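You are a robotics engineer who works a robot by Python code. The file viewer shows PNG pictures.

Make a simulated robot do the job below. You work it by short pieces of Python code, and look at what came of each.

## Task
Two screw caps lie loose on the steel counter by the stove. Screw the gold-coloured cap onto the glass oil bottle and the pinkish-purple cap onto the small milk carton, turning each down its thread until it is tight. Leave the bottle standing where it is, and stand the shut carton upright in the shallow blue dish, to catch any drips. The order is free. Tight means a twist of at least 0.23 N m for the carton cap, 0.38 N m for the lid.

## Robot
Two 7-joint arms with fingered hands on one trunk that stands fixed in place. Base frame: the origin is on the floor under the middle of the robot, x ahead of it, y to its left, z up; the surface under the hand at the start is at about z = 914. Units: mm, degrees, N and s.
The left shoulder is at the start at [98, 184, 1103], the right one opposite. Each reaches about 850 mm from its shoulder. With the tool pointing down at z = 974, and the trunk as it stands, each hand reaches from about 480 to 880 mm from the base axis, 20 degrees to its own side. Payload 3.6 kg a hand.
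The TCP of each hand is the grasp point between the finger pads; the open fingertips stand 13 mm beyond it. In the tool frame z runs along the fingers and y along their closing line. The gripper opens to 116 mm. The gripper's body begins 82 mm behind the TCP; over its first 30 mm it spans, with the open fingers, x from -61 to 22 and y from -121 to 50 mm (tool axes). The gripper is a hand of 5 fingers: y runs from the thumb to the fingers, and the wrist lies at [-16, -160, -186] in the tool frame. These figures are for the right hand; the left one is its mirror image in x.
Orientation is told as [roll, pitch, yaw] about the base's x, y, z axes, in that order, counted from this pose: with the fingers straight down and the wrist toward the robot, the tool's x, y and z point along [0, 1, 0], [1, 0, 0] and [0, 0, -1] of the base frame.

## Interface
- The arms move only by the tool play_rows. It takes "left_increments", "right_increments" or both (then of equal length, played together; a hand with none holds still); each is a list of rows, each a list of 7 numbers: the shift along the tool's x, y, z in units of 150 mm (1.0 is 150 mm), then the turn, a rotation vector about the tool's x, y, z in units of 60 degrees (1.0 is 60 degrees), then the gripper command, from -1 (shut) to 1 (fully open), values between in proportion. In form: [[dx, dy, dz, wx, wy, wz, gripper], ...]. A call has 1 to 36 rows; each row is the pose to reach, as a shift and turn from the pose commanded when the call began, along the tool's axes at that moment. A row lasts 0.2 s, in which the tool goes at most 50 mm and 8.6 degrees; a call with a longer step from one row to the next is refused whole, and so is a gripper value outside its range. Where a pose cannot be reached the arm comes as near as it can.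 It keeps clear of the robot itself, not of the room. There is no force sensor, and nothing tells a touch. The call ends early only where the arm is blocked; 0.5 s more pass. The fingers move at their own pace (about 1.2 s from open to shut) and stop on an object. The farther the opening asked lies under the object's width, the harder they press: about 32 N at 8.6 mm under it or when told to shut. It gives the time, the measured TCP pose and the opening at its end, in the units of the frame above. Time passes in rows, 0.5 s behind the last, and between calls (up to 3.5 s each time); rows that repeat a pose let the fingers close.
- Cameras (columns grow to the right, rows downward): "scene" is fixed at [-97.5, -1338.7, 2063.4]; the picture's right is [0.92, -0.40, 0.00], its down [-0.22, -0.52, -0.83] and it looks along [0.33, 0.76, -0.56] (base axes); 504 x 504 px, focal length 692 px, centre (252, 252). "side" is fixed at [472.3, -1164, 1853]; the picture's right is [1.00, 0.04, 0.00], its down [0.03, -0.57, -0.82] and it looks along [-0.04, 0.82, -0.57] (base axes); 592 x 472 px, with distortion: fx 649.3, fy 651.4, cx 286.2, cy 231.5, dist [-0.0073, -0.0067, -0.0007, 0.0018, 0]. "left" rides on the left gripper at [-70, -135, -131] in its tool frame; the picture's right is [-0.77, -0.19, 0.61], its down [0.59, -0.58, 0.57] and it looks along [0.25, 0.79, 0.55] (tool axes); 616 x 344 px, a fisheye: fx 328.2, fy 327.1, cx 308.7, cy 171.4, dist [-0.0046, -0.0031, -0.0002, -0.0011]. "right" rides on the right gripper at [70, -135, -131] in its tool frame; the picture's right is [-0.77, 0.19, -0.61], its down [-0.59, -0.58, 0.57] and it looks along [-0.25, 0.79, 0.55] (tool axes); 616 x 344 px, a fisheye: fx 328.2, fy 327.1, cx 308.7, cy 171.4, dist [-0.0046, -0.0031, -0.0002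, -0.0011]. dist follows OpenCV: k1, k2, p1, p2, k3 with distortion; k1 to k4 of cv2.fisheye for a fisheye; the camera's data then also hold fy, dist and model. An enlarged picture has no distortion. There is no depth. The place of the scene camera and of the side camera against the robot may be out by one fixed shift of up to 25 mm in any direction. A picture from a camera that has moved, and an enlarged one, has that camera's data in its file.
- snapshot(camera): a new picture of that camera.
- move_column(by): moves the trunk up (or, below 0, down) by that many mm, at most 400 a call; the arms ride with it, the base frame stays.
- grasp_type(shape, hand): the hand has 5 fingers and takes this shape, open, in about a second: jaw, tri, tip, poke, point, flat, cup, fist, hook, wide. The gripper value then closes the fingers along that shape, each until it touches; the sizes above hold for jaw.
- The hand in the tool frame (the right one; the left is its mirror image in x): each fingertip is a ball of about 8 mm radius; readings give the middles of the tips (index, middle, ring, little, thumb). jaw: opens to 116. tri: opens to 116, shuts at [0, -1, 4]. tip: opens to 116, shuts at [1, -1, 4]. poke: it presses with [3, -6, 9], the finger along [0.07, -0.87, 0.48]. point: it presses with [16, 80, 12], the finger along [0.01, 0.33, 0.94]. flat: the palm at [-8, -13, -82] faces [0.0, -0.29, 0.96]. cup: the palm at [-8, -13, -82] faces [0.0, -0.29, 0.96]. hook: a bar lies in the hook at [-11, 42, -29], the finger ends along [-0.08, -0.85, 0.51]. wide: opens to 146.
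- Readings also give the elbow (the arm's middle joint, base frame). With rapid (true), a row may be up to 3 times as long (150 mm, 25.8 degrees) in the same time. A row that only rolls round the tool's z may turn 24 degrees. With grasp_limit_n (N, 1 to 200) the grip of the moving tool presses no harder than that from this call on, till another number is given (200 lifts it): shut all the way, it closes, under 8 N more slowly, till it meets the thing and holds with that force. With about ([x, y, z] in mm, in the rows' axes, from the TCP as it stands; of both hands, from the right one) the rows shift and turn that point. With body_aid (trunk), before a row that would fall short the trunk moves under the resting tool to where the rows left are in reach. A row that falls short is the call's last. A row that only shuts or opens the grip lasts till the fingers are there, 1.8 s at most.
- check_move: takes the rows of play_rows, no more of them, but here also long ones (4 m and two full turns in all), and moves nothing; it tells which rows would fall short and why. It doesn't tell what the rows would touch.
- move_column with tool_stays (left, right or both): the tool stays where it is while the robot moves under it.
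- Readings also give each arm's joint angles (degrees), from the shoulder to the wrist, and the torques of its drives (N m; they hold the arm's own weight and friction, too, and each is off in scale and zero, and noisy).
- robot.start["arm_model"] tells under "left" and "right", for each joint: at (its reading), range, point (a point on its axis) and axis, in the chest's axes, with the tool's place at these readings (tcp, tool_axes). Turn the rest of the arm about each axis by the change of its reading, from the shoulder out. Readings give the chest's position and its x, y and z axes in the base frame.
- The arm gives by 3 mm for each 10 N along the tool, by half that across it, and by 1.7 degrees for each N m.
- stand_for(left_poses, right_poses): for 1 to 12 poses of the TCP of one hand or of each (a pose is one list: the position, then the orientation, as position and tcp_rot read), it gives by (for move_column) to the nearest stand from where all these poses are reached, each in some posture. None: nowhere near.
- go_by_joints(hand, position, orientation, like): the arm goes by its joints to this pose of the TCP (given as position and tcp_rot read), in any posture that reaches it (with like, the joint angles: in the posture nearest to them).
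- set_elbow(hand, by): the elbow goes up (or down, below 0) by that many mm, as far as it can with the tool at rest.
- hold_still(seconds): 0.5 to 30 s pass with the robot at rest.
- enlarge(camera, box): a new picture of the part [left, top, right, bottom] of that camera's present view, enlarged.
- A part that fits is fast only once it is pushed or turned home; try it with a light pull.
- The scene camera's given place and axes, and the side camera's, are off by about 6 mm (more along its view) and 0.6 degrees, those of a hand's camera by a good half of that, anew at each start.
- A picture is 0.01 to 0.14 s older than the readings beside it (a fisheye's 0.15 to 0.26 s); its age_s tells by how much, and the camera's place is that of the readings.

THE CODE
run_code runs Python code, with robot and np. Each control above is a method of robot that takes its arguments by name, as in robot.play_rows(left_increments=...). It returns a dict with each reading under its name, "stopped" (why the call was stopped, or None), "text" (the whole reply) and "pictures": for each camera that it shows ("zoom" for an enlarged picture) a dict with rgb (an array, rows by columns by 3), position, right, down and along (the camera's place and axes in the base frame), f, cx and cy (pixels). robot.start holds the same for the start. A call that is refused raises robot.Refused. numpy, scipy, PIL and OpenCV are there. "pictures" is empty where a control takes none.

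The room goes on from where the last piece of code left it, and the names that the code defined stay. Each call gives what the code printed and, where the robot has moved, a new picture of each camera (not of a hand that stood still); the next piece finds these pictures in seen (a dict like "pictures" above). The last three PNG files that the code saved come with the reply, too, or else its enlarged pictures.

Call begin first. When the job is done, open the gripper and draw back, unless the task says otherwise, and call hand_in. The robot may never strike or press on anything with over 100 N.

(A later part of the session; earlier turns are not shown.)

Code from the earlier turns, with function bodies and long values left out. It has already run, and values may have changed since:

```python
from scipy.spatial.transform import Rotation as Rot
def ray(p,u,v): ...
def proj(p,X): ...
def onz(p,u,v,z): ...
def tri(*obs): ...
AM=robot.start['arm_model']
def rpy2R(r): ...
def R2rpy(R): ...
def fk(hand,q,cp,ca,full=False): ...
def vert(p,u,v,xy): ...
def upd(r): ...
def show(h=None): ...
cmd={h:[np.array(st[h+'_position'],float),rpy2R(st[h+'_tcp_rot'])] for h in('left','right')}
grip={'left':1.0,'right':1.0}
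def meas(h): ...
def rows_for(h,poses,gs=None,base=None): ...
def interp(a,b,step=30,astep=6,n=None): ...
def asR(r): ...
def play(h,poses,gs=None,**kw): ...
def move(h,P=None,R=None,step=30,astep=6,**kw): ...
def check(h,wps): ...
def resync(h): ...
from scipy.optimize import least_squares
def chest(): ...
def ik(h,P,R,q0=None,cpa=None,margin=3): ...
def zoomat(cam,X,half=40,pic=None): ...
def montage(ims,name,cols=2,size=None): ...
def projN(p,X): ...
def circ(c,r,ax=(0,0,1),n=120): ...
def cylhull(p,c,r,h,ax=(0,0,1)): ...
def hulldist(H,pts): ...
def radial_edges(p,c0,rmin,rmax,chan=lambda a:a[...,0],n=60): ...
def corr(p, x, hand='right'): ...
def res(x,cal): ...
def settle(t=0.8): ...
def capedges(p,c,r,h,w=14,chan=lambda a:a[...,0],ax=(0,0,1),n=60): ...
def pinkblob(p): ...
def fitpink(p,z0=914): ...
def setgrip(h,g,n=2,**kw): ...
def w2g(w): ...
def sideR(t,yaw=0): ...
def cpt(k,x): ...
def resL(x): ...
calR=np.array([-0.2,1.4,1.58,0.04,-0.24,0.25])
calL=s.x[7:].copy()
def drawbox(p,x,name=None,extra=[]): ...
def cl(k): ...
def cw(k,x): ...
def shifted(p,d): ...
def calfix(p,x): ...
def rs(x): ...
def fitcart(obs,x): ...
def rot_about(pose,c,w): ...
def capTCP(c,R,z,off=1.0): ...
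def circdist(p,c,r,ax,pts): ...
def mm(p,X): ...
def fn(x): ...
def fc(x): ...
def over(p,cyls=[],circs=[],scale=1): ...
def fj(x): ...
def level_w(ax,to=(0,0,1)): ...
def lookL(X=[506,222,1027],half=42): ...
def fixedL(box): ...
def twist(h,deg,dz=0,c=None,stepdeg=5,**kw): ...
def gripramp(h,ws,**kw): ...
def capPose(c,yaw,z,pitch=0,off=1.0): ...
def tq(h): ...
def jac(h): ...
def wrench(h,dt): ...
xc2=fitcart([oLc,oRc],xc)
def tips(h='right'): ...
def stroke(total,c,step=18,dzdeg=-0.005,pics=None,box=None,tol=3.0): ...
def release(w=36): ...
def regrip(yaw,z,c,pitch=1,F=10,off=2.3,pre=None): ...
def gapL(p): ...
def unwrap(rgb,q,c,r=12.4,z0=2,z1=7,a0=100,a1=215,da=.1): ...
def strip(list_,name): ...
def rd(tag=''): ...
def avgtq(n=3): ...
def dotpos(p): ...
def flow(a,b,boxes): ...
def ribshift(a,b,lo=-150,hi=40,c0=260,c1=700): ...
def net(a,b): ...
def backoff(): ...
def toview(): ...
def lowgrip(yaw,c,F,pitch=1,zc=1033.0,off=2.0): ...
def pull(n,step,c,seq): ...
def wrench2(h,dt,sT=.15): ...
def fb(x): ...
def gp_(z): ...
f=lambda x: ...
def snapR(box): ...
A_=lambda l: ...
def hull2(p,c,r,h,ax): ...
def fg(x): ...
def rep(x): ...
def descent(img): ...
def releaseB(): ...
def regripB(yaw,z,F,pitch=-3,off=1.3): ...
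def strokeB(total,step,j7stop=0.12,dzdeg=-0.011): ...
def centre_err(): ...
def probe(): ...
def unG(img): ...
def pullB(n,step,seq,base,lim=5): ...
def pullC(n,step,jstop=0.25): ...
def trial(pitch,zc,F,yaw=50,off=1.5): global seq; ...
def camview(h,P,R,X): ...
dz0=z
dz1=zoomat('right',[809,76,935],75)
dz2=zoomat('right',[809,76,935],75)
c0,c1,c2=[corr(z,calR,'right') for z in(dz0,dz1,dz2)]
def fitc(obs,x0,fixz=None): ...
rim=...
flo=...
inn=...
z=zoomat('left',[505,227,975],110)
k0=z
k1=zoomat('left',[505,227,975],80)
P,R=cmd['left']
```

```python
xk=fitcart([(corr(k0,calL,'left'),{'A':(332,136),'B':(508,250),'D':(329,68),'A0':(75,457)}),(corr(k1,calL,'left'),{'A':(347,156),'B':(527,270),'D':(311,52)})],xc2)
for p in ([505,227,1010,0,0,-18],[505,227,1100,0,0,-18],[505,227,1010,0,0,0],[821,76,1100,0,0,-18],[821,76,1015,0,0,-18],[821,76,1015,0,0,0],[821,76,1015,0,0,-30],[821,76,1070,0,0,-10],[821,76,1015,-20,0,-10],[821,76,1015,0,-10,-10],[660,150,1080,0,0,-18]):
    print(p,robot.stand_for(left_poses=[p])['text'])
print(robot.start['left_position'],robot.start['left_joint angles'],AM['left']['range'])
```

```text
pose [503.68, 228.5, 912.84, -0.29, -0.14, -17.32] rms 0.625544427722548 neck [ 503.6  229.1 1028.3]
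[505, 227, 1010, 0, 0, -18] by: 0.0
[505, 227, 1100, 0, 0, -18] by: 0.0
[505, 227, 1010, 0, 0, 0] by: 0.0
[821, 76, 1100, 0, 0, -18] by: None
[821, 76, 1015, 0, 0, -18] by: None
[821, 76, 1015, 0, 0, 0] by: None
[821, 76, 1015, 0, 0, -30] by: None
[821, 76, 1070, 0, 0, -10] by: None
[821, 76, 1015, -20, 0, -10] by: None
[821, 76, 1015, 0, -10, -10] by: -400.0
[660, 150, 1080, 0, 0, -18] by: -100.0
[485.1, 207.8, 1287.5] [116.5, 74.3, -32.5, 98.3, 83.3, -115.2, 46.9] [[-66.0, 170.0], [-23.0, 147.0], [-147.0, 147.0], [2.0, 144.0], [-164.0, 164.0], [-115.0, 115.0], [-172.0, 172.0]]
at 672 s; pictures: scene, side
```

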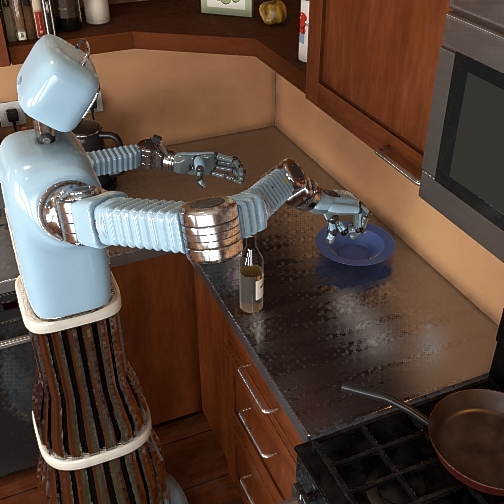

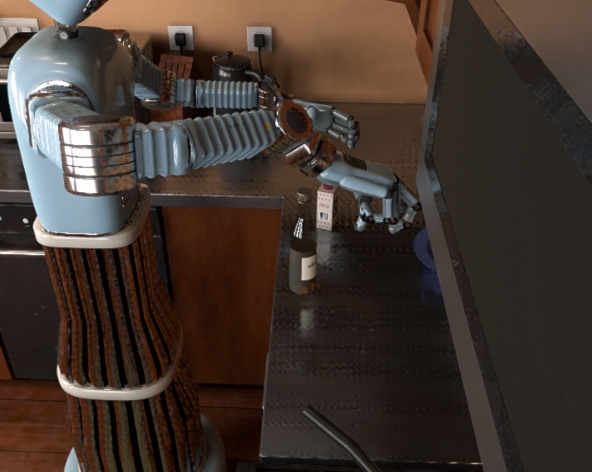

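```python
cpa0=(np.array(robot.start['chest position']),np.array(robot.start['chest axes']))
q,e,pts=ik('left',*meas('left'))
print([np.round(p).tolist() for p in pts])
print(np.linalg.norm(pts[3]-pts[1]),np.linalg.norm(pts[5]-pts[3]))
for P,rp in [((821,76,1015),(0,0,-18)),((821,76,1015),(0,0,-8)),((821,76,1070),(0,0,-10)),((821,76,1015),(0,-10,-10)),((821,76,1015),(0,-20,-10)),((821,76,1015),(0,-30,-10)),((505,227,1010),(0,0,-18)),((505,227,1010),(0,-20,-18))]:
    for q0 in ([60,20,-30,50,80,-60,40],[80,10,60,30,0,-60,0],[80,10,0,30,0,-60,0]):
        q,e,pts=ik('left',P,rp,q0=q0,cpa=cpa0)
        print(P,rp,np.round(q),round(e,1),'elb',np.round(pts[3]),'wr',np.round(pts[5]),round(np.linalg.norm(pts[5]-pts[1])))
for p in ([821,76,1015,0,-20,-10],[821,76,1015,0,-30,-10],[821,76,1070,0,-20,-10],[821,76,1070,0,-30,-10],[821,76,1070,0,-40,-10],[810,78,1015,0,0,-10],[790,78,1015,0,0,-10],[770,78,1015,0,0,-10],[821,76,990,0,0,-10]):
    print(p,robot.stand_for(left_poses=[p])['text'])
```

```text
[[24.0, 125.0, 1367.0], [24.0, 193.0, 1367.0], [27.0, 268.0, 1311.0], [61.0, 442.0, 1180.0], [150.0, 472.0, 1158.0], [345.0, 487.0, 1149.0], [386.0, 451.0, 1141.0]]
313.39110072900627 289.51110941494846
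(821, 76, 1015) (0, 0, -18) [ 98.  32. -42.  38.  62. -62.   5.] 0.0 elb [ 409.  224. 1117.] wr [ 674.  141. 1201.] 586
(821, 76, 1015) (0, 0, -18) [ 97.   7.  40.  38. -10. -73. -21.] 0.0 elb [ 408.  132. 1088.] wr [ 674.  141. 1201.] 586
(821, 76, 1015) (0, 0, -18) [ 93.  16.  10.  38.  16. -73. -10.] 0.0 elb [ 412.  169. 1082.] wr [ 674.  141. 1201.] 586
(821, 76, 1015) (0, 0, -8) [ 98.  32. -46.  43.  53. -64.  22.] 0.0 elb [ 410.  222. 1116.] wr [ 665.  114. 1201.] 580
(821, 76, 1015) (0, 0, -8) [ 96.   4.  38.  43. -18. -74.  -9.] 0.0 elb [ 404.  115. 1076.] wr [ 665.  114. 1201.] 580
(821, 76, 1015) (0, 0, -8) [ 92.  14.   8.  43.   8. -75.   3.] 0.0 elb [ 410.  159. 1071.] wr [ 665.  114. 1201.] 580
(821, 76, 1070) (0, 0, -10) [106.  30. -45.  33.  58. -65.  13.] 0.0 elb [ 407.  201. 1157.] wr [ 666.  120. 1256.] 592
(821, 76, 1070) (0, 0, -10) [105.   9.  39.  33. -17. -74. -10.] 0.0 elb [ 406.  128. 1131.] wr [ 666.  120. 1256.] 592
(821, 76, 1070) (0, 0, -10) [102.  16.   9.  33.  10. -74.  -1.] 0.0 elb [ 410.  157. 1127.] wr [ 666.  120. 1256.] 592
(821, 76, 1015) (0, -10, -10) [ 88.  37. -41.  61.  44. -59.  29.] 0.0 elb [ 402.  264. 1076.] wr [ 637.  125. 1171.] 547
(821, 76, 1015) (0, -10, -10) [ 87.  -2.  36.  61. -13. -71. -16.] 0.0 elb [ 391.  103. 1019.] wr [ 637.  125. 1171.] 547
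(821, 76, 1015) (0, -10, -10) [ 81.  12.   8.  60.   9. -71.   2.] 0.0 elb [ 400.  170. 1010.] wr [ 637.  125. 1171.] 548
(821, 76, 1015) (0, -20, -10) [ 80.  37. -36.  72.  31. -54.  35.] 0.0 elb [ 390.  284. 1034.] wr [ 613.  129. 1135.] 520
(821, 76, 1015) (0, -20, -10) [ 79.  -6.  35.  72.  -8. -64. -19.] 0.0 elb [374.  95. 975.] wr [ 613.  129. 1135.] 520
(821, 76, 1015) (0, -20, -10) [ 73.  11.   7.  71.   8. -64.   2.] 0.0 elb [384. 176. 964.] wr [ 613.  129. 1135.] 521
(821, 76, 1015) (0, -30, -10) [ 71.  34. -29.  78.  17. -48.  38.] 0.0 elb [376. 286. 986.] wr [ 596.  132. 1096.] 502
(821, 76, 1015) (0, -30, -10) [ 72.  -8.  32.  78.  -2. -54. -22.] 0.0 elb [355.  93. 939.] wr [ 596.  132. 1096.] 502
(821, 76, 1015) (0, -30, -10) [ 66.   9.   6.  78.   6. -53.   3.] 0.0 elb [365. 180. 928.] wr [ 596.  132. 1096.] 503
(505, 227, 1010) (0, 0, -18) [ 40.  69.   9. 130.  72. -90.  31.] 0.0 elb [ 222.  465. 1008.] wr [ 358.  292. 1196.] 309
(505, 227, 1010) (0, 0, -18) [ 121.  -15.   98.  132.  -59. -112.  -99.] 0.0 elb [ 353.    6. 1149.] wr [ 358.  292. 1196.] 296
(505, 227, 1010) (0, 0, -18) [  47.   47.   18.  130.   61. -112.   21.] 0.0 elb [279. 394. 937.] wr [ 358.  292. 1196.] 308
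(505, 227, 1010) (0, -20, -18) [ 23.  52.  24. 141.  57. -80.  21.] 0.0 elb [176. 435. 905.] wr [ 306.  309. 1130.] 257
(505, 227, 1010) (0, -20, -18) [ 26.  47.  25. 141.  56. -84.  19.] 0.1 elb [188. 419. 890.] wr [ 306.  309. 1130.] 256
(505, 227, 1010) (0, -20, -18) [ 25.  48.  25. 141.  56. -84.  19.] 0.0 elb [188. 419. 891.] wr [ 306.  309. 1130.] 256
[821, 76, 1015, 0, -20, -10] by: -400.0
[821, 76, 1015, 0, -30, -10] by: -400.0
[821, 76, 1070, 0, -20, -10] by: -300.0
[821, 76, 1070, 0, -30, -10] by: -400.0
[821, 76, 1070, 0, -40, -10] by: -400.0
[810, 78, 1015, 0, 0, -10] by: None
[790, 78, 1015, 0, 0, -10] by: None
[770, 78, 1015, 0, 0, -10] by: -300.0
[821, 76, 990, 0, 0, -10] by: None
at 672 s; pictures: scene, side
```

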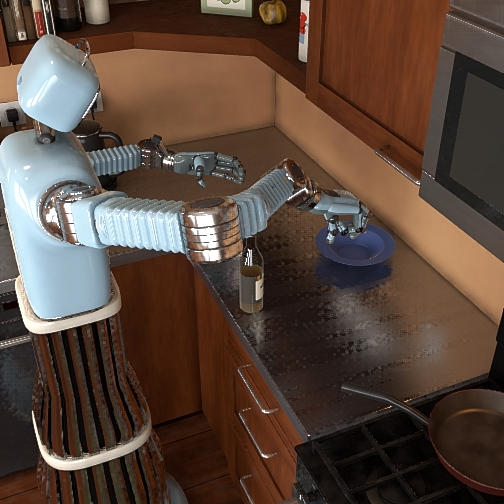

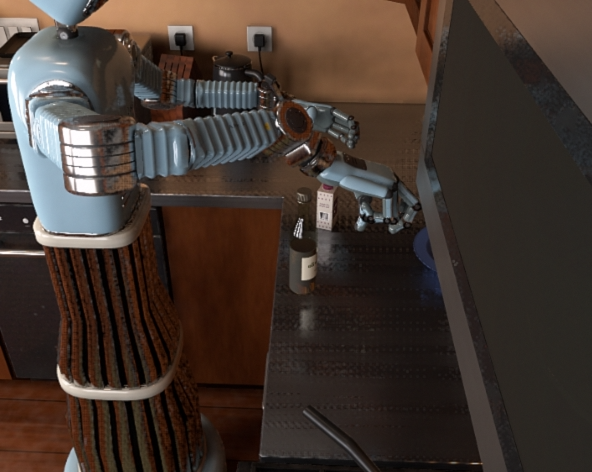

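```python
zz=zoomat('side',meas('right')[0]+[0,0,30],50)
```

```text
at 672 s; pictures: 1119_zoom.png
```

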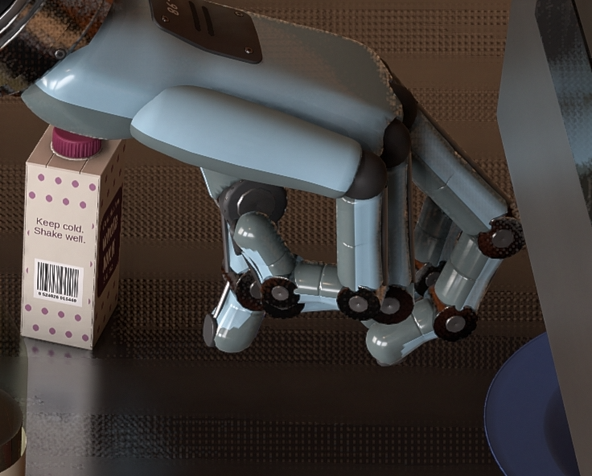

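```python
RG=rpy2R([0,-18,-17.3]); print(np.round(RG,3))
print(check('left',[((504,280,1130),rpy2R([-40,-10,-8])),((504,228,1130),RG),((504,228,1060),RG),((504,228,1004),RG)]))
print(camview('right',(620,-240,1130),(0,-15,10),[821,76,950]))
print(check('right',[((620,-240,1130),rpy2R([0,-15,10]))]))
move('left',[504,240,1135],RG,step=20,astep=6); show('left')
move('right',[620,-240,1130],[0,-15,10],step=20); show('right')
r=upd(robot.grasp_type(shape='tri',hand='left')); grip['left']=1; print(r['left_fingertips'],r['left_width'])
settle(0.7); show('left')
```

```text
[[ 0.3  0.9  0.3]
 [ 1.  -0.3 -0.1]
 [ 0.   0.3 -1. ]]
every row is in reach
left fingertips at the last pose, as now bent (base frame): [[555.0, 203.0, 1018.0], [561.0, 220.0, 1018.0], [565.0, 237.0, 1022.0], [569.0, 254.0, 1039.0], [452.0, 244.0, 982.0]]
[ 95. 103. 539.]
every row is in reach
right fingertips at the last pose, as now bent (base frame): [[643.0, -228.0, 1133.0], [647.0, -246.0, 1132.0], [585.0, -273.0, 1172.0], [582.0, -286.0, 1180.0], [594.0, -246.0, 1119.0]]
left [504.5, 239.5, 1134.6] [-0.1, -18.0, -17.2] w 99.3 q [3.8, 64.9, -11.0, 125.4, 33.7, -38.1, 34.5] elb [63.7, 472.6, 1231.4]
t 675.4 chest [4.2, 1.3, 1369.8] [0.9999, 0.0, -0.0139]
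right [617.7, -241.7, 1128.7] [0.4, -14.8, 10.0] w 37.7 q [62.6, 76.6, -79.1, 106.0, 12.8, -30.8, 86.7] elb [205.1, -456.4, 1375.7]
t 677.1 chest [4.1, 1.7, 1369.8] [0.9999, 0.0, -0.0139]
[[-9.7, 65.4, 4.0], [9.3, 65.3, 4.1], [26.2, -24.5, -46.1], [36.5, -29.1, -54.4], [-0.1, -66.9, 3.8]] 105.6
left [504.5, 239.8, 1134.3] [-0.2, -18.0, -17.2] w 113.6 q [3.8, 65.0, -11.0, 125.3, 33.9, -37.8, 34.4] elb [67.0, 472.0, 1232.7]
t 678.9 chest [4.2, 1.6, 1369.8] [0.9999, 0.0, -0.0139]
at 679 s; pictures: scene, right, left, side
```

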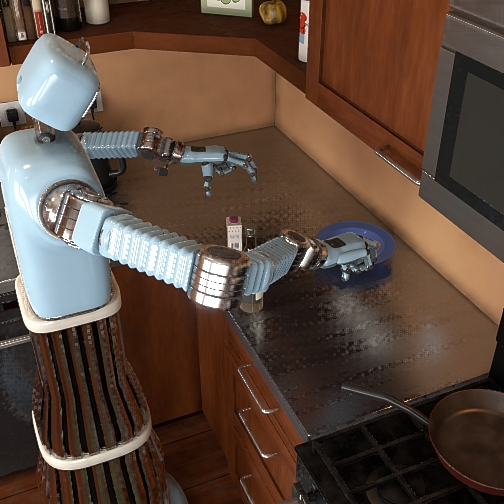

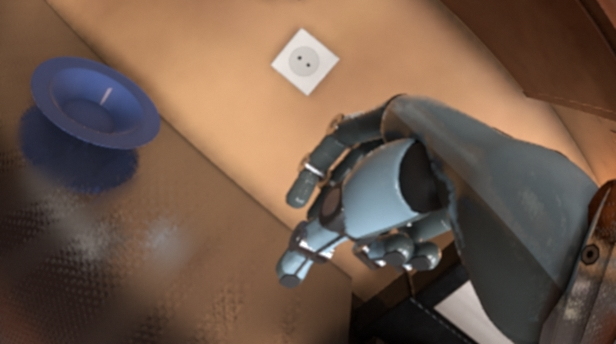

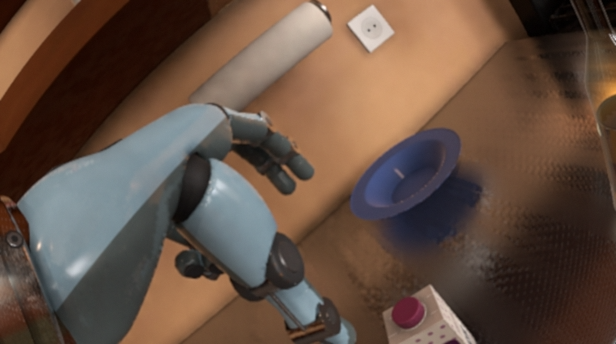

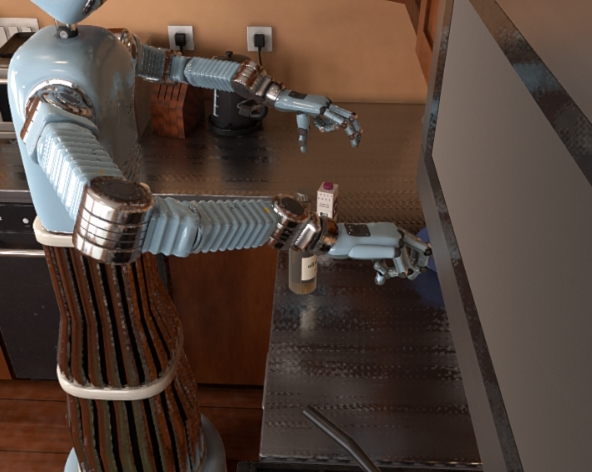

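```python
dl0=zoomat('left',[821,76,940],70)
move('left',[600,215,1130],step=25); show('left')
r=upd(robot.move_column(by=-130,tool_stays='both')); resync_l=meas('left'); show('left'); show('right')
print(cmd['left'][0],cmd['right'][0])
RP=rpy2R([0,-18,-10])
print(check('left',[((700,180,1090),RP),((821,76,1070),RP),((821,76,1010),RP)]))
```

```text
left [598.9, 216.2, 1129.1] [-0.2, -18.0, -17.3] w 113.6 q [23.9, 56.2, -22.9, 107.5, 35.9, -38.8, 28.4] elb [159.3, 432.5, 1215.7]
t 680.2 chest [3.8, 1.8, 1369.8] [0.9999, -0.0001, -0.0136]
left [600.9, 216.5, 1131.6] [-0.2, -18.0, -17.2] w 113.6 q [36.4, 67.7, -16.5, 115.7, 50.1, -52.0, 32.1] elb [189.6, 458.7, 1160.6]
t 682.8 chest [18.4, 0.1, 1236.4] [0.9981, 0.0, -0.0618]
right [618.6, -240.6, 1131.0] [0.3, -14.8, 9.9] w 37.7 q [87.0, 88.3, -85.3, 113.6, 41.7, -33.6, 69.9] elb [193.3, -462.3, 1325.1]
t 682.8 chest [18.4, 0.1, 1236.4] [0.9981, 0.0, -0.0618]
[ 600.  215. 1130.] [ 620. -240. 1130.]
every row is in reach
left fingertips at the last pose, as now bent (base frame): [[883.0, 57.0, 1026.0], [885.0, 75.0, 1026.0], [786.0, 108.0, 1050.0], [782.0, 121.0, 1058.0], [762.0, 87.0, 986.0]]
at 683 s; pictures: scene, left, side, 1128_zoom.png
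```

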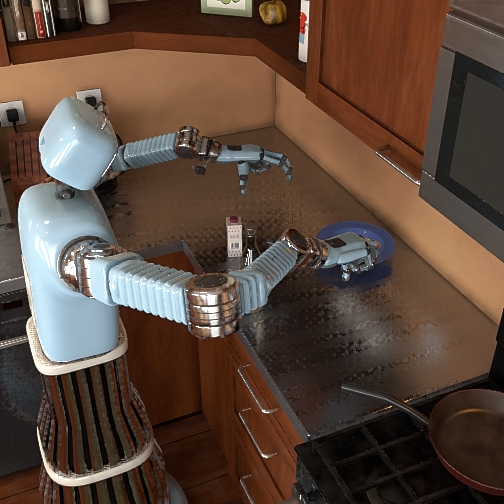

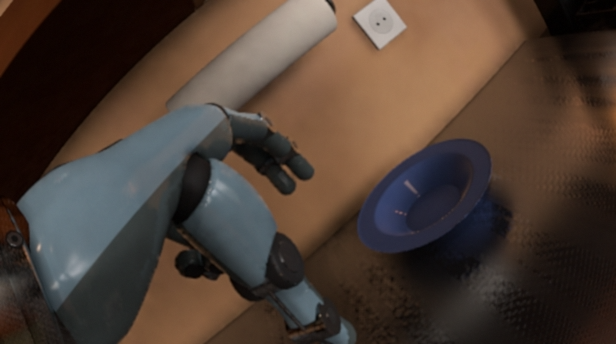

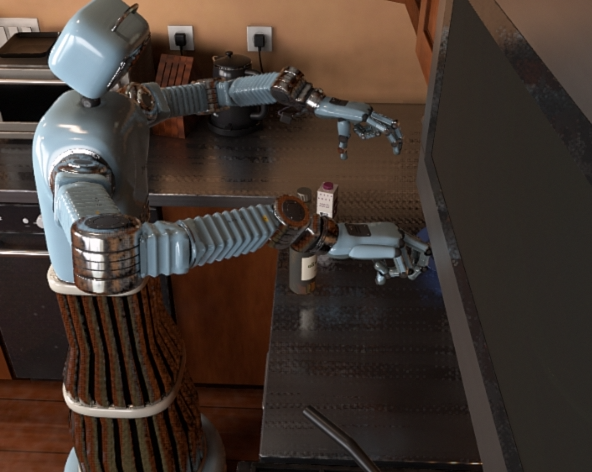

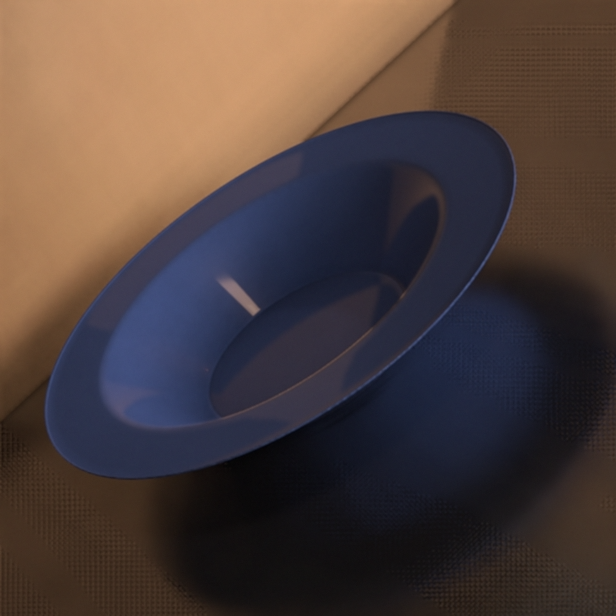

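```python
r=upd(robot.move_column(by=-65,tool_stays='both')); show('left'); show('right')
print(check('left',[((700,180,1090),RP),((821,76,1070),RP),((821,76,1010),RP)])[:60])
print(check('left',[((504,228,1090),RG),((504,228,1004),RG)])[:60])
move('left',[700,170,1120],RP,step=25); settle(0.7); show('left')
dl1=zoomat('left',[821,76,935],100)
move('left',[815,80,1085],RP,step=20); settle(0.7); show('left')
dl2=zoomat('left',[821,76,935],140)
```

```text
left [599.9, 216.5, 1131.7] [-0.2, -18.0, -17.1] w 113.6 q [44.5, 72.7, -12.8, 117.0, 58.3, -58.2, 32.5] elb [207.4, 466.8, 1131.1]
t 684.5 chest [31.9, -0.3, 1173.5] [0.9946, 0.0, -0.1034]
right [618.2, -240.8, 1131.0] [-0.1, -15.1, 10.0] w 37.7 q [97.3, 92.9, -83.7, 115.0, 56.6, -37.6, 58.9] elb [188.1, -464.1, 1281.7]
t 684.5 chest [31.9, -0.3, 1173.5] [0.9946, 0.0, -0.1034]
every row is in reach
left fingertips at the last pose, as n
every row is in reach
left fingertips at the last pose, as n
left [700.8, 171.0, 1119.3] [0.0, -17.9, -10.0] w 113.6 q [61.8, 54.7, -27.0, 99.1, 40.7, -63.7, 35.9] elb [301.9, 390.8, 1114.5]
t 686.8 chest [32.1, -0.3, 1173.4] [0.9946, 0.0001, -0.1036]
left [815.2, 80.9, 1084.5] [0.1, -17.8, -10.0] w 113.6 q [76.4, 32.5, -35.5, 62.6, 32.5, -50.5, 29.8] elb [370.1, 266.8, 1125.2]
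t 689.7 chest [32.3, -0.6, 1173.4] [0.9946, 0.0001, -0.1037]
at 690 s; pictures: scene, left, side, 1139_zoom.png, 1143_zoom.png
```

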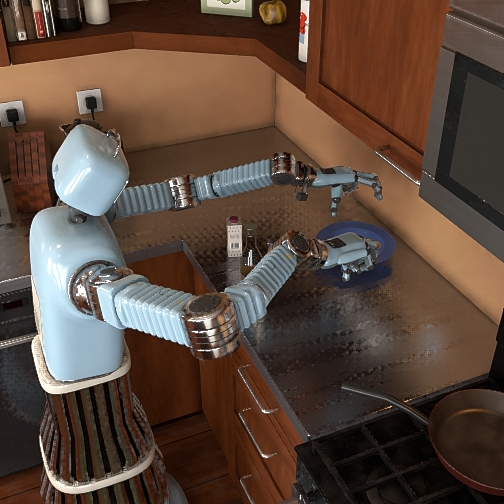

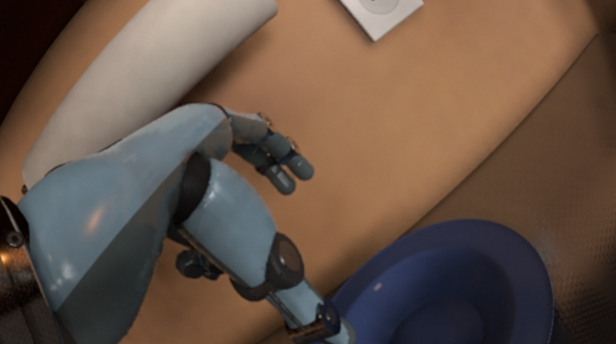

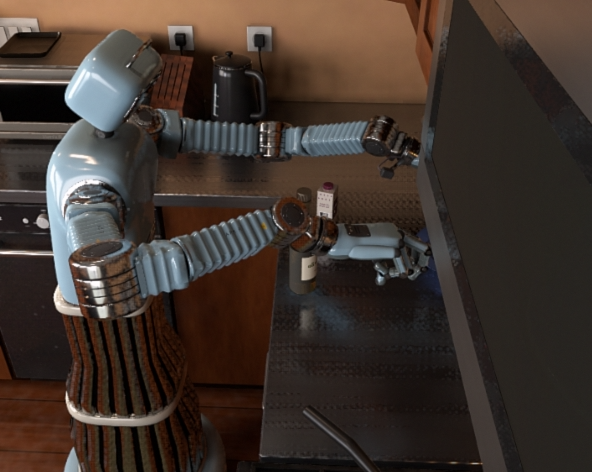

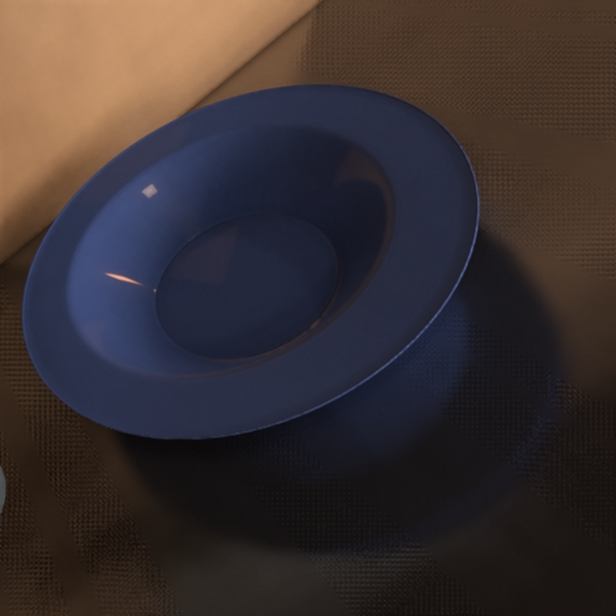

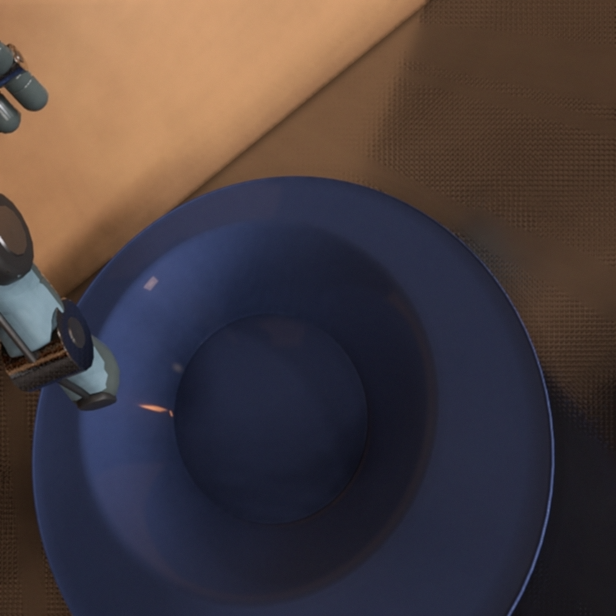

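```python
l0,l1,l2=[corr(z,calL,'left') for z in(dl0,dl1,dl2)]
rimL=[(l0,[(440,111),(516,180),(45,415),(125,479),(200,200),(400,357)]),(l1,[(325,85),(480,210),(23,308),(185,439),(400,355),(150,132)]),(l2,[(293,176),(554,450),(33,465),(500,290),(150,222)])]
floL=[(l0,[(210,390),(260,313),(375,272),(403,290)]),(l1,[(156,298),(268,214),(339,275),(225,359),(190,243)]),(l2,[(268,315),(173,415),(368,420),(272,525),(335,497)])]
print('rim',fitc(rimL,[820,76,956,114])); print('floor',fitc(floL,[820,76,920,48]))
move('left',[700,170,1125],step=25)
move('left',[504,228,1110],RG,step=25); 
gripramp('left',[100,90,80,80]); settle(0.7); show('left')
k2=zoomat('left',[504,228,985],80)
```

```text
rim (array([820.1,  76.8, 959.2, 115. ]), np.float64(0.98))
floor (array([817.7,  77.3, 921.7,  48.5]), np.float64(0.56))
left [504.4, 227.7, 1109.9] [0.0, -18.0, -17.0] w 80.9 q [16.4, 81.8, 10.2, 135.0, 59.9, -55.0, 40.2] elb [117.5, 498.8, 1135.9]
t 697.0 chest [31.1, 0.4, 1171.2] [0.9945, 0.0, -0.1047]
at 697 s; pictures: scene, left, side, 1150_zoom.png
```

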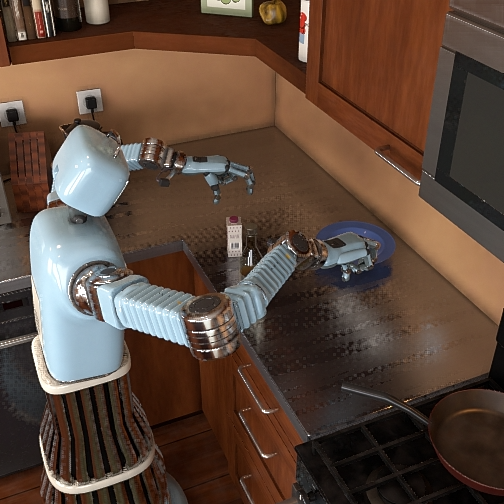

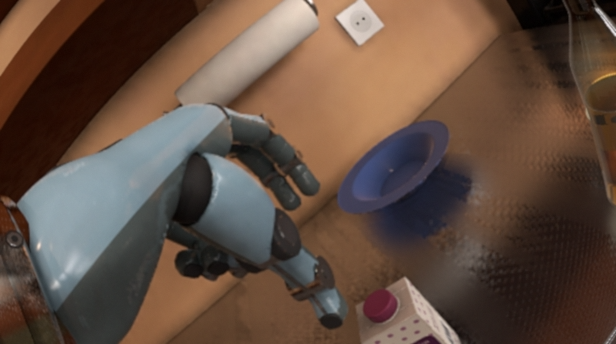

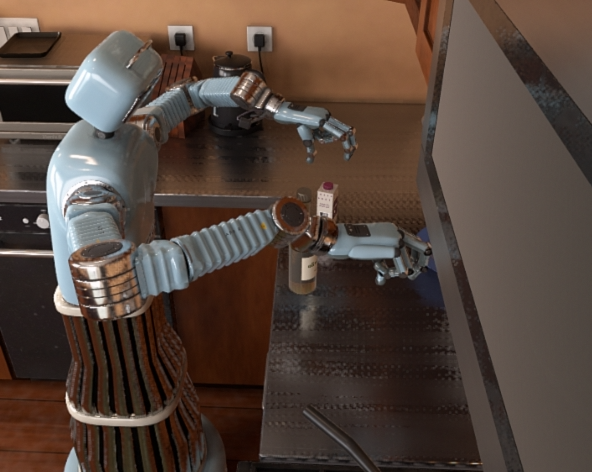

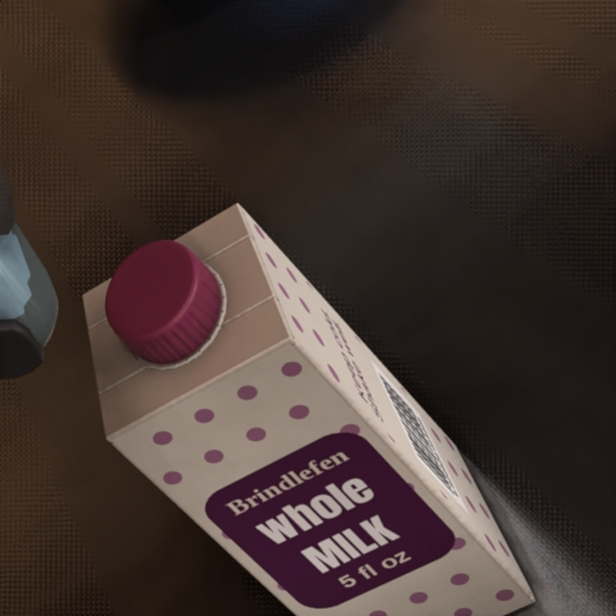

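```python
o2=(corr(k2,calL,'left'),{'A':(107,438),'B':(292,338),'C':(239,203),'D':(82,296),'B0':(535,600)})
xk2=fitcart([o2],xk)
xk3=fitcart([o2,(corr(k0,calL,'left'),{'A':(332,136),'B':(508,250),'D':(329,68),'A0':(75,457)}),(corr(k1,calL,'left'),{'A':(347,156),'B':(527,270),'D':(311,52)})],xk)
move('left',[504,228,1045],step=15); settle(0.7); show('left'); print(tips('left'))
k3=zoomat('left',[504,228,1000],110)
k3s=zoomat('side',[504,228,1020],40)
```

```text
pose [505.48, 230.76, 914.3, 0.12, -0.33, -17.31] rms 0.20455000476685806 neck [ 504.8  230.7 1029.8]
pose [504.71, 230.03, 913.96, 0.05, -0.51, -16.5] rms 1.371220804103174 neck [ 503.7  230.2 1029.4]
left [504.1, 229.2, 1044.1] [0.1, -17.8, -17.1] w 80.9 q [9.5, 74.4, 5.6, 136.3, 48.1, -51.2, 39.0] elb [101.4, 491.2, 1089.0]
t 699.2 chest [31.1, 0.4, 1171.2] [0.9945, 0.0, -0.1046]
[[ -8.7  48.    4.9]
 [  9.1  47.6   5.8]
 [  0.1 -48.5   4.3]]
at 699 s; pictures: scene, left, side, 1155_zoom.png, 1157_zoom.png
```

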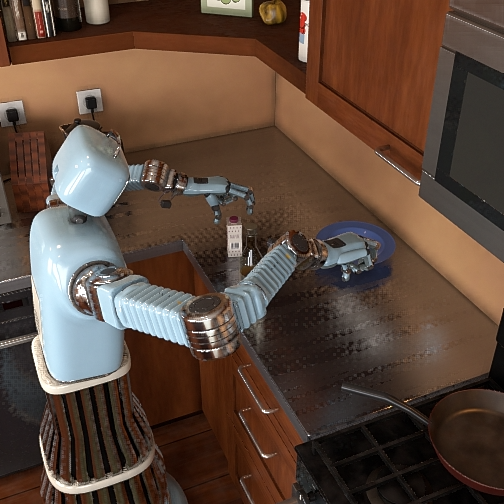

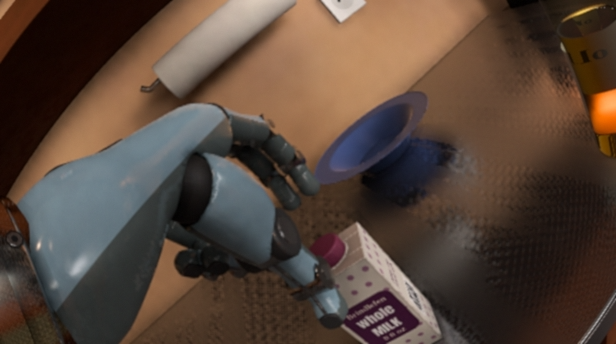

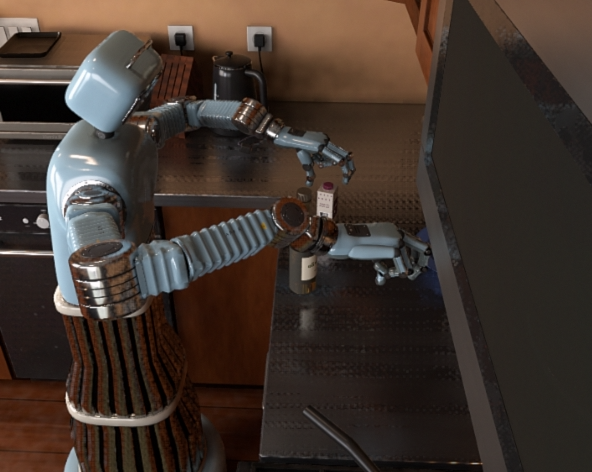

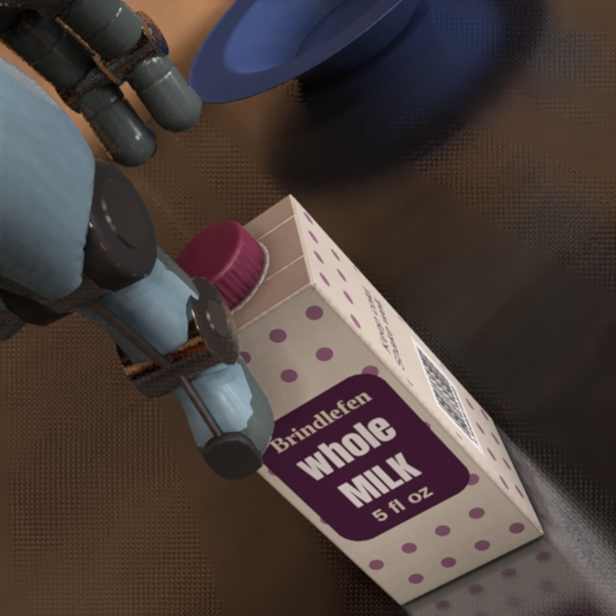

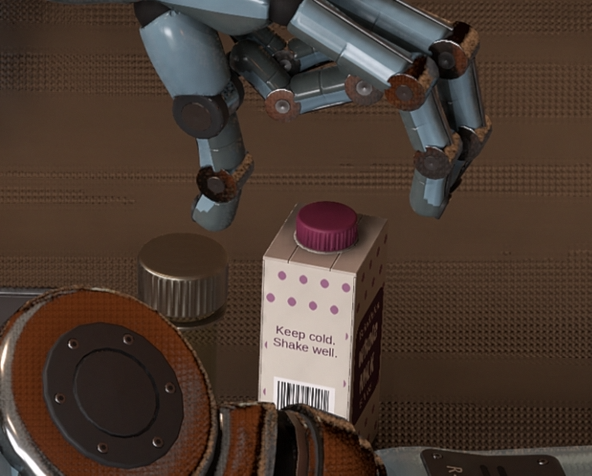

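```python
move('left',[504.8,229.3,1004.5],rpy2R([0,-18,-17]),step=8); settle(0.6); show('left')
gripramp('left',[72,64,58,54,50,48,48]); settle(0.7); show('left'); print(tips('left'))
k4=zoomat('left',[504,228,985],110)
k4s=zoomat('side',[504,228,1010],35)
```

```text
left [505.0, 229.3, 1004.0] [0.1, -17.9, -17.1] w 80.9 q [6.0, 69.8, 1.9, 135.3, 41.5, -47.9, 37.2] elb [93.5, 481.5, 1061.8]
t 701.4 chest [31.0, 0.4, 1171.2] [0.9945, 0.0, -0.1046]
left [505.0, 229.3, 1004.0] [0.1, -17.9, -17.1] w 49.3 q [6.0, 69.8, 1.9, 135.3, 41.5, -47.9, 37.2] elb [93.5, 481.5, 1061.8]
t 704.5 chest [31.1, 0.4, 1171.2] [0.9945, 0.0, -0.1046]
[[ -9.5  31.1   4.7]
 [  8.6  31.9   4.4]
 [  0.2 -31.9   5.8]]
at 705 s; pictures: scene, left, side, 1164_zoom.png, 1166_zoom.png
```

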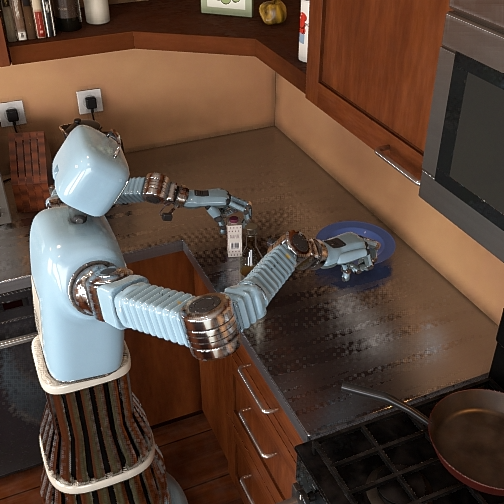

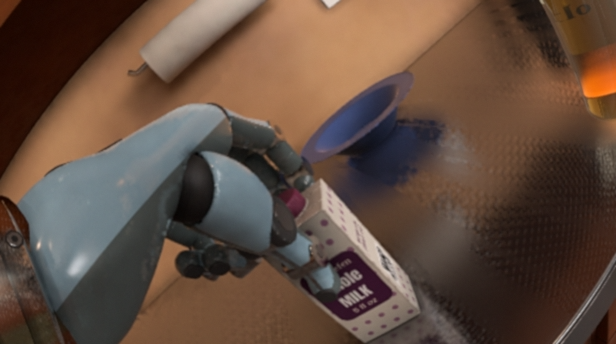

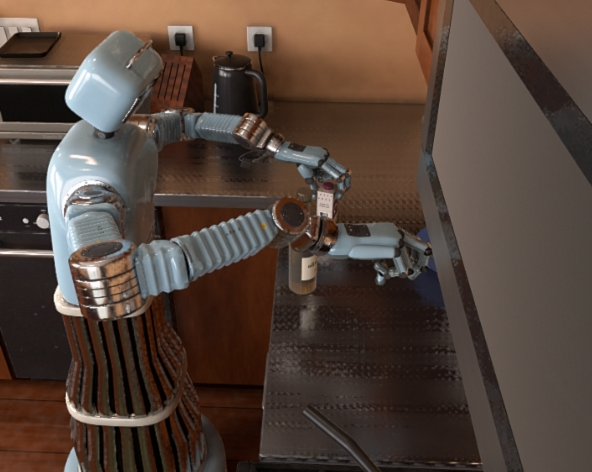

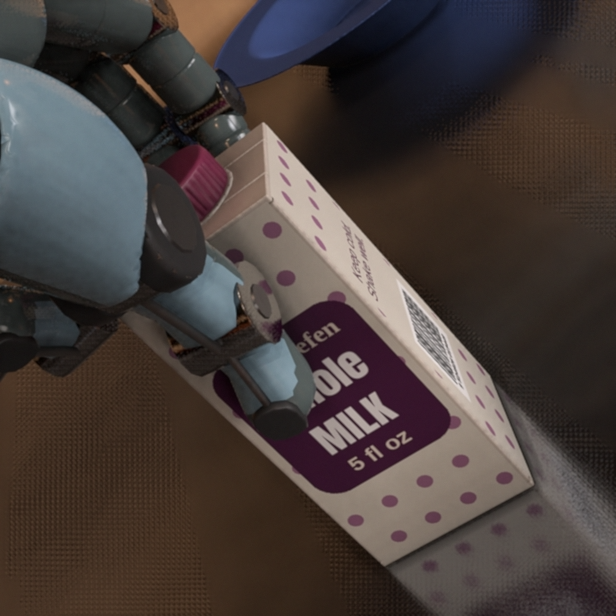

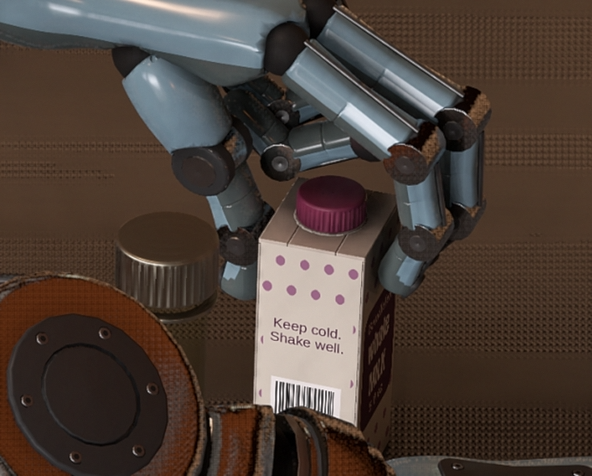

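```python
xk4=fitcart([(corr(k4,calL,'left'),{'B':(270,198),'C':(263,123),'B0':(535,486),'A0':(386,567)})],xk3)
gripramp('left',[46,44,42,40,38,36,34,32,30,28,0],grasp_limit_n=14); settle(1.0); show('left'); print(tips('left'))
k5=zoomat('left',[504,228,985],110)
k5s=zoomat('side',[504,228,1010],35)
```

```text
pose [504.5, 230.73, 913.67, 0.14, -0.8, -16.98] rms 0.08740428552792835 neck [ 502.9  230.9 1029.1]
left [505.1, 229.3, 1003.7] [0.1, -18.0, -17.2] w 38.9 q [6.0, 69.7, 1.9, 135.3, 41.4, -47.9, 37.2] elb [93.2, 485.1, 1062.5]
t 708.1 chest [31.1, 0.4, 1171.2] [0.9945, 0.0, -0.1047]
[[ -8.9  26.1   5.7]
 [  9.4  28.2   3.7]
 [  0.3 -27.8   3.2]]
at 708 s; pictures: scene, left, side, 1171_zoom.png, 1173_zoom.png
```

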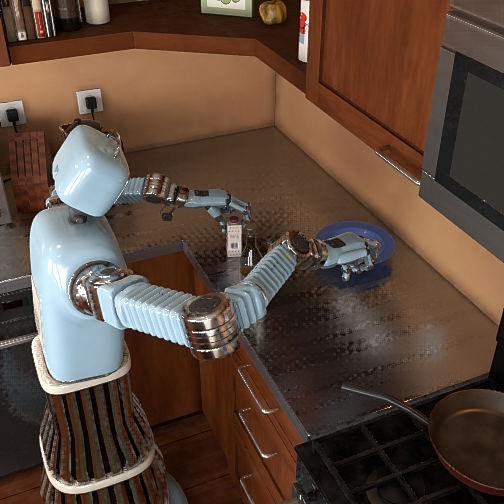

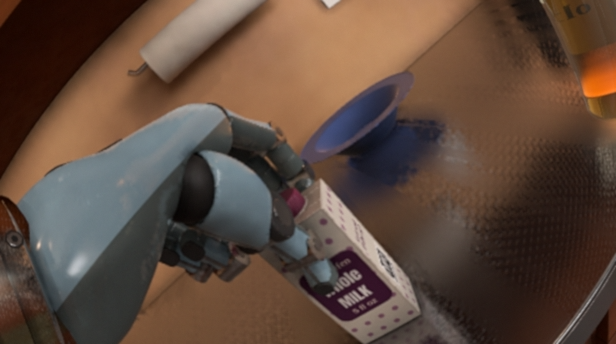

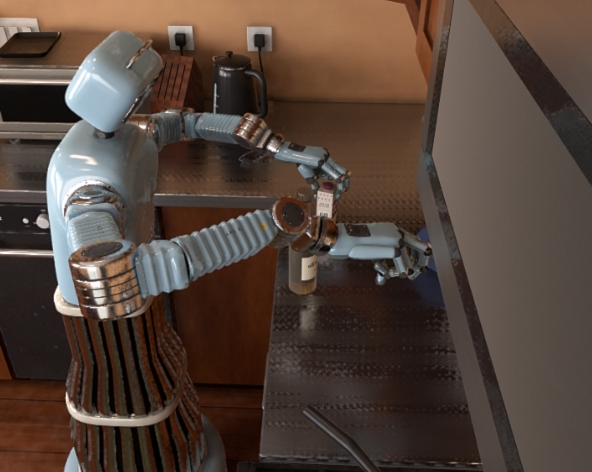

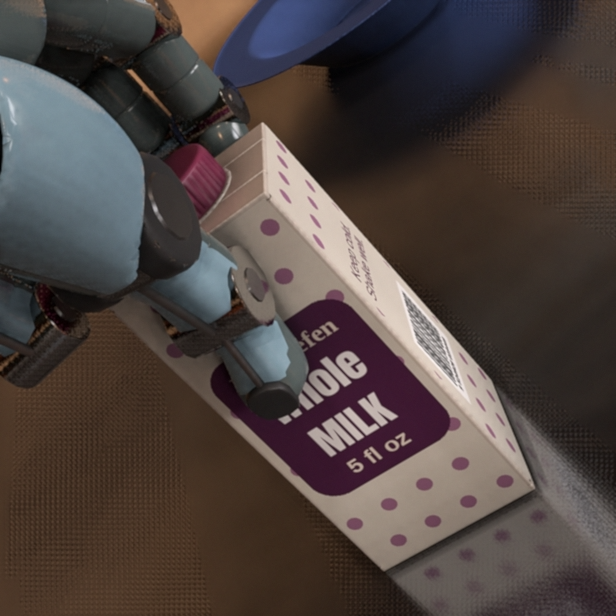

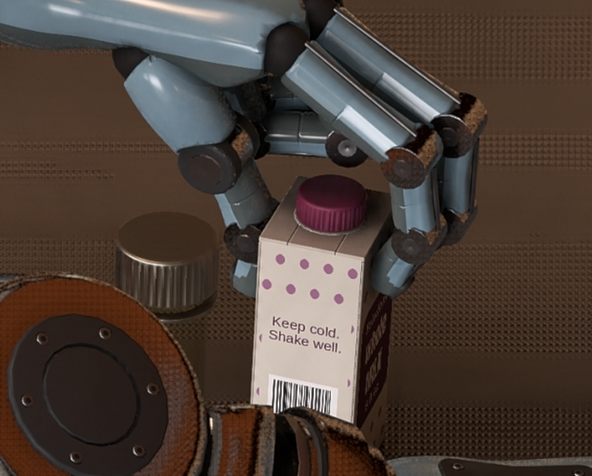

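```python
xk5=fitcart([(corr(k5,calL,'left'),{'B':(267,194),'C':(262,123),'B0':(536,489),'A0':(385,571)})],xk4)
gripramp('left',[0,0,0],grasp_limit_n=17)
P,R=cmd['left']
move('left',P+[0,0,15],step=3); settle(1.0); show('left')
k6=zoomat('left',[504,228,1000],110)
k6s=zoomat('side',[504,228,1010],40)
```

```text
pose [503.32, 231.22, 913.73, 0.06, 0.37, -16.78] rms 0.10415658561873205 neck [ 504.   230.9 1029.2]
left [505.3, 229.2, 1018.1] [0.2, -17.9, -17.1] w 39.1 q [7.4, 71.5, 3.2, 135.7, 44.0, -49.1, 37.8] elb [97.2, 487.5, 1071.7]
t 711.1 chest [31.2, 0.5, 1171.2] [0.9945, 0.0, -0.1048]
at 711 s; pictures: scene, left, side, 1179_zoom.png, 1181_zoom.png
```

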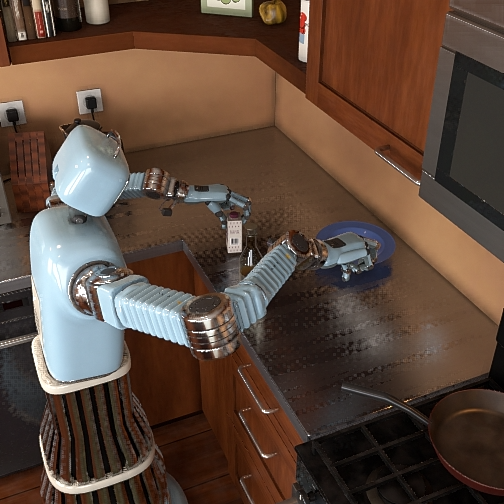

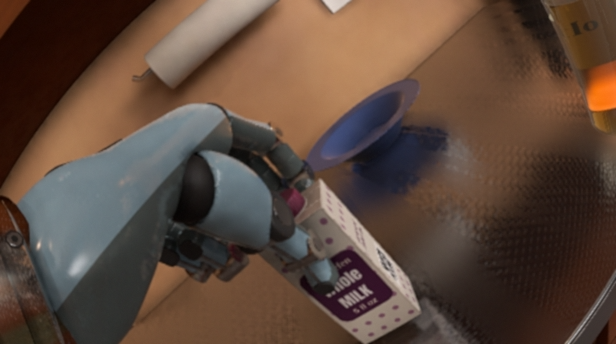

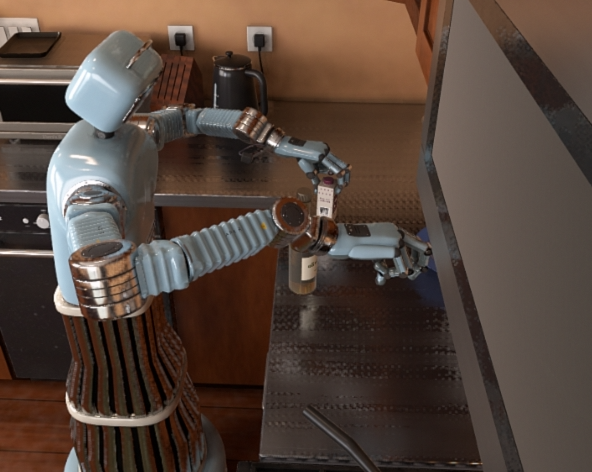

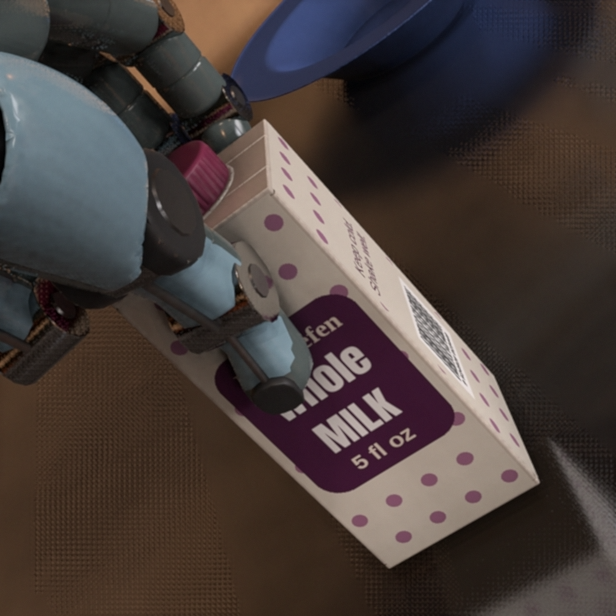

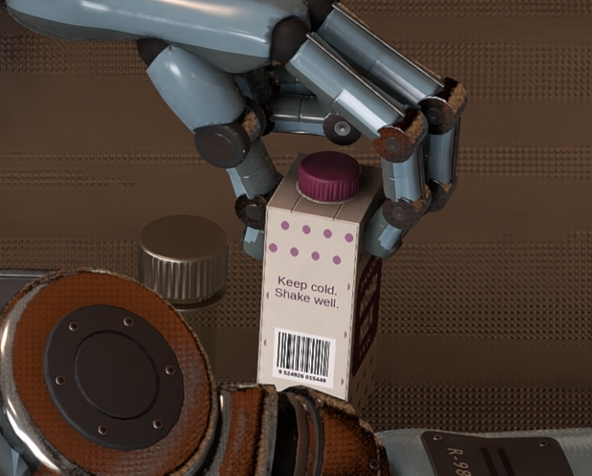

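```python
xk6=fitcart([(corr(k6,calL,'left'),{'B':(271,190),'C':(265,119),'B0':(540,483),'A0':(390,568)})],xk5)
P,R=meas('left'); offB=R.T@(xk6[:3]-P); upB=R.T@Rot.from_euler('xyz',xk6[3:6],degrees=True).apply([0,0,1]); print(offB,upB)
move('left',cmd['left'][0]+[0,0,66],step=10)
move('left',[670,195,1085],RP,step=18); show('left')
Pd=np.array([820,76.7,921])-RP@offB; print(Pd)
move('left',[Pd[0],Pd[1],1085],step=16); settle(1.0); show('left')
k7=zoomat('left',meas('left')[0]+[0,0,-45],130)
k7r=zoomat('right',[820,77,1000],75)
```

```text
pose [504.5, 229.5, 929.21, -0.02, 0.14, -16.31] rms 0.0251799964556682 neck [ 504.8  229.4 1044.7]
[ -0.2 -28.1  84.3] [ 0.   0.3 -1. ]
left [670.3, 196.2, 1084.7] [-0.1, -17.5, -10.2] w 39.6 q [52.0, 58.8, -22.9, 106.6, 40.6, -61.5, 36.9] elb [265.4, 417.7, 1088.6]
t 715.4 chest [31.2, 0.5, 1171.2] [0.9945, -0.0002, -0.1048]
[ 820.7   76.8 1009.9]
left [821.8, 78.0, 1084.8] [-0.1, -17.6, -10.2] w 39.6 q [77.2, 31.2, -34.2, 60.0, 32.7, -50.0, 27.8] elb [373.8, 260.0, 1125.5]
t 719.4 chest [31.5, 0.1, 1171.2] [0.9945, 0.0001, -0.105]
at 719 s; pictures: scene, left, side, 1188_zoom.png, 1190_zoom.png
```

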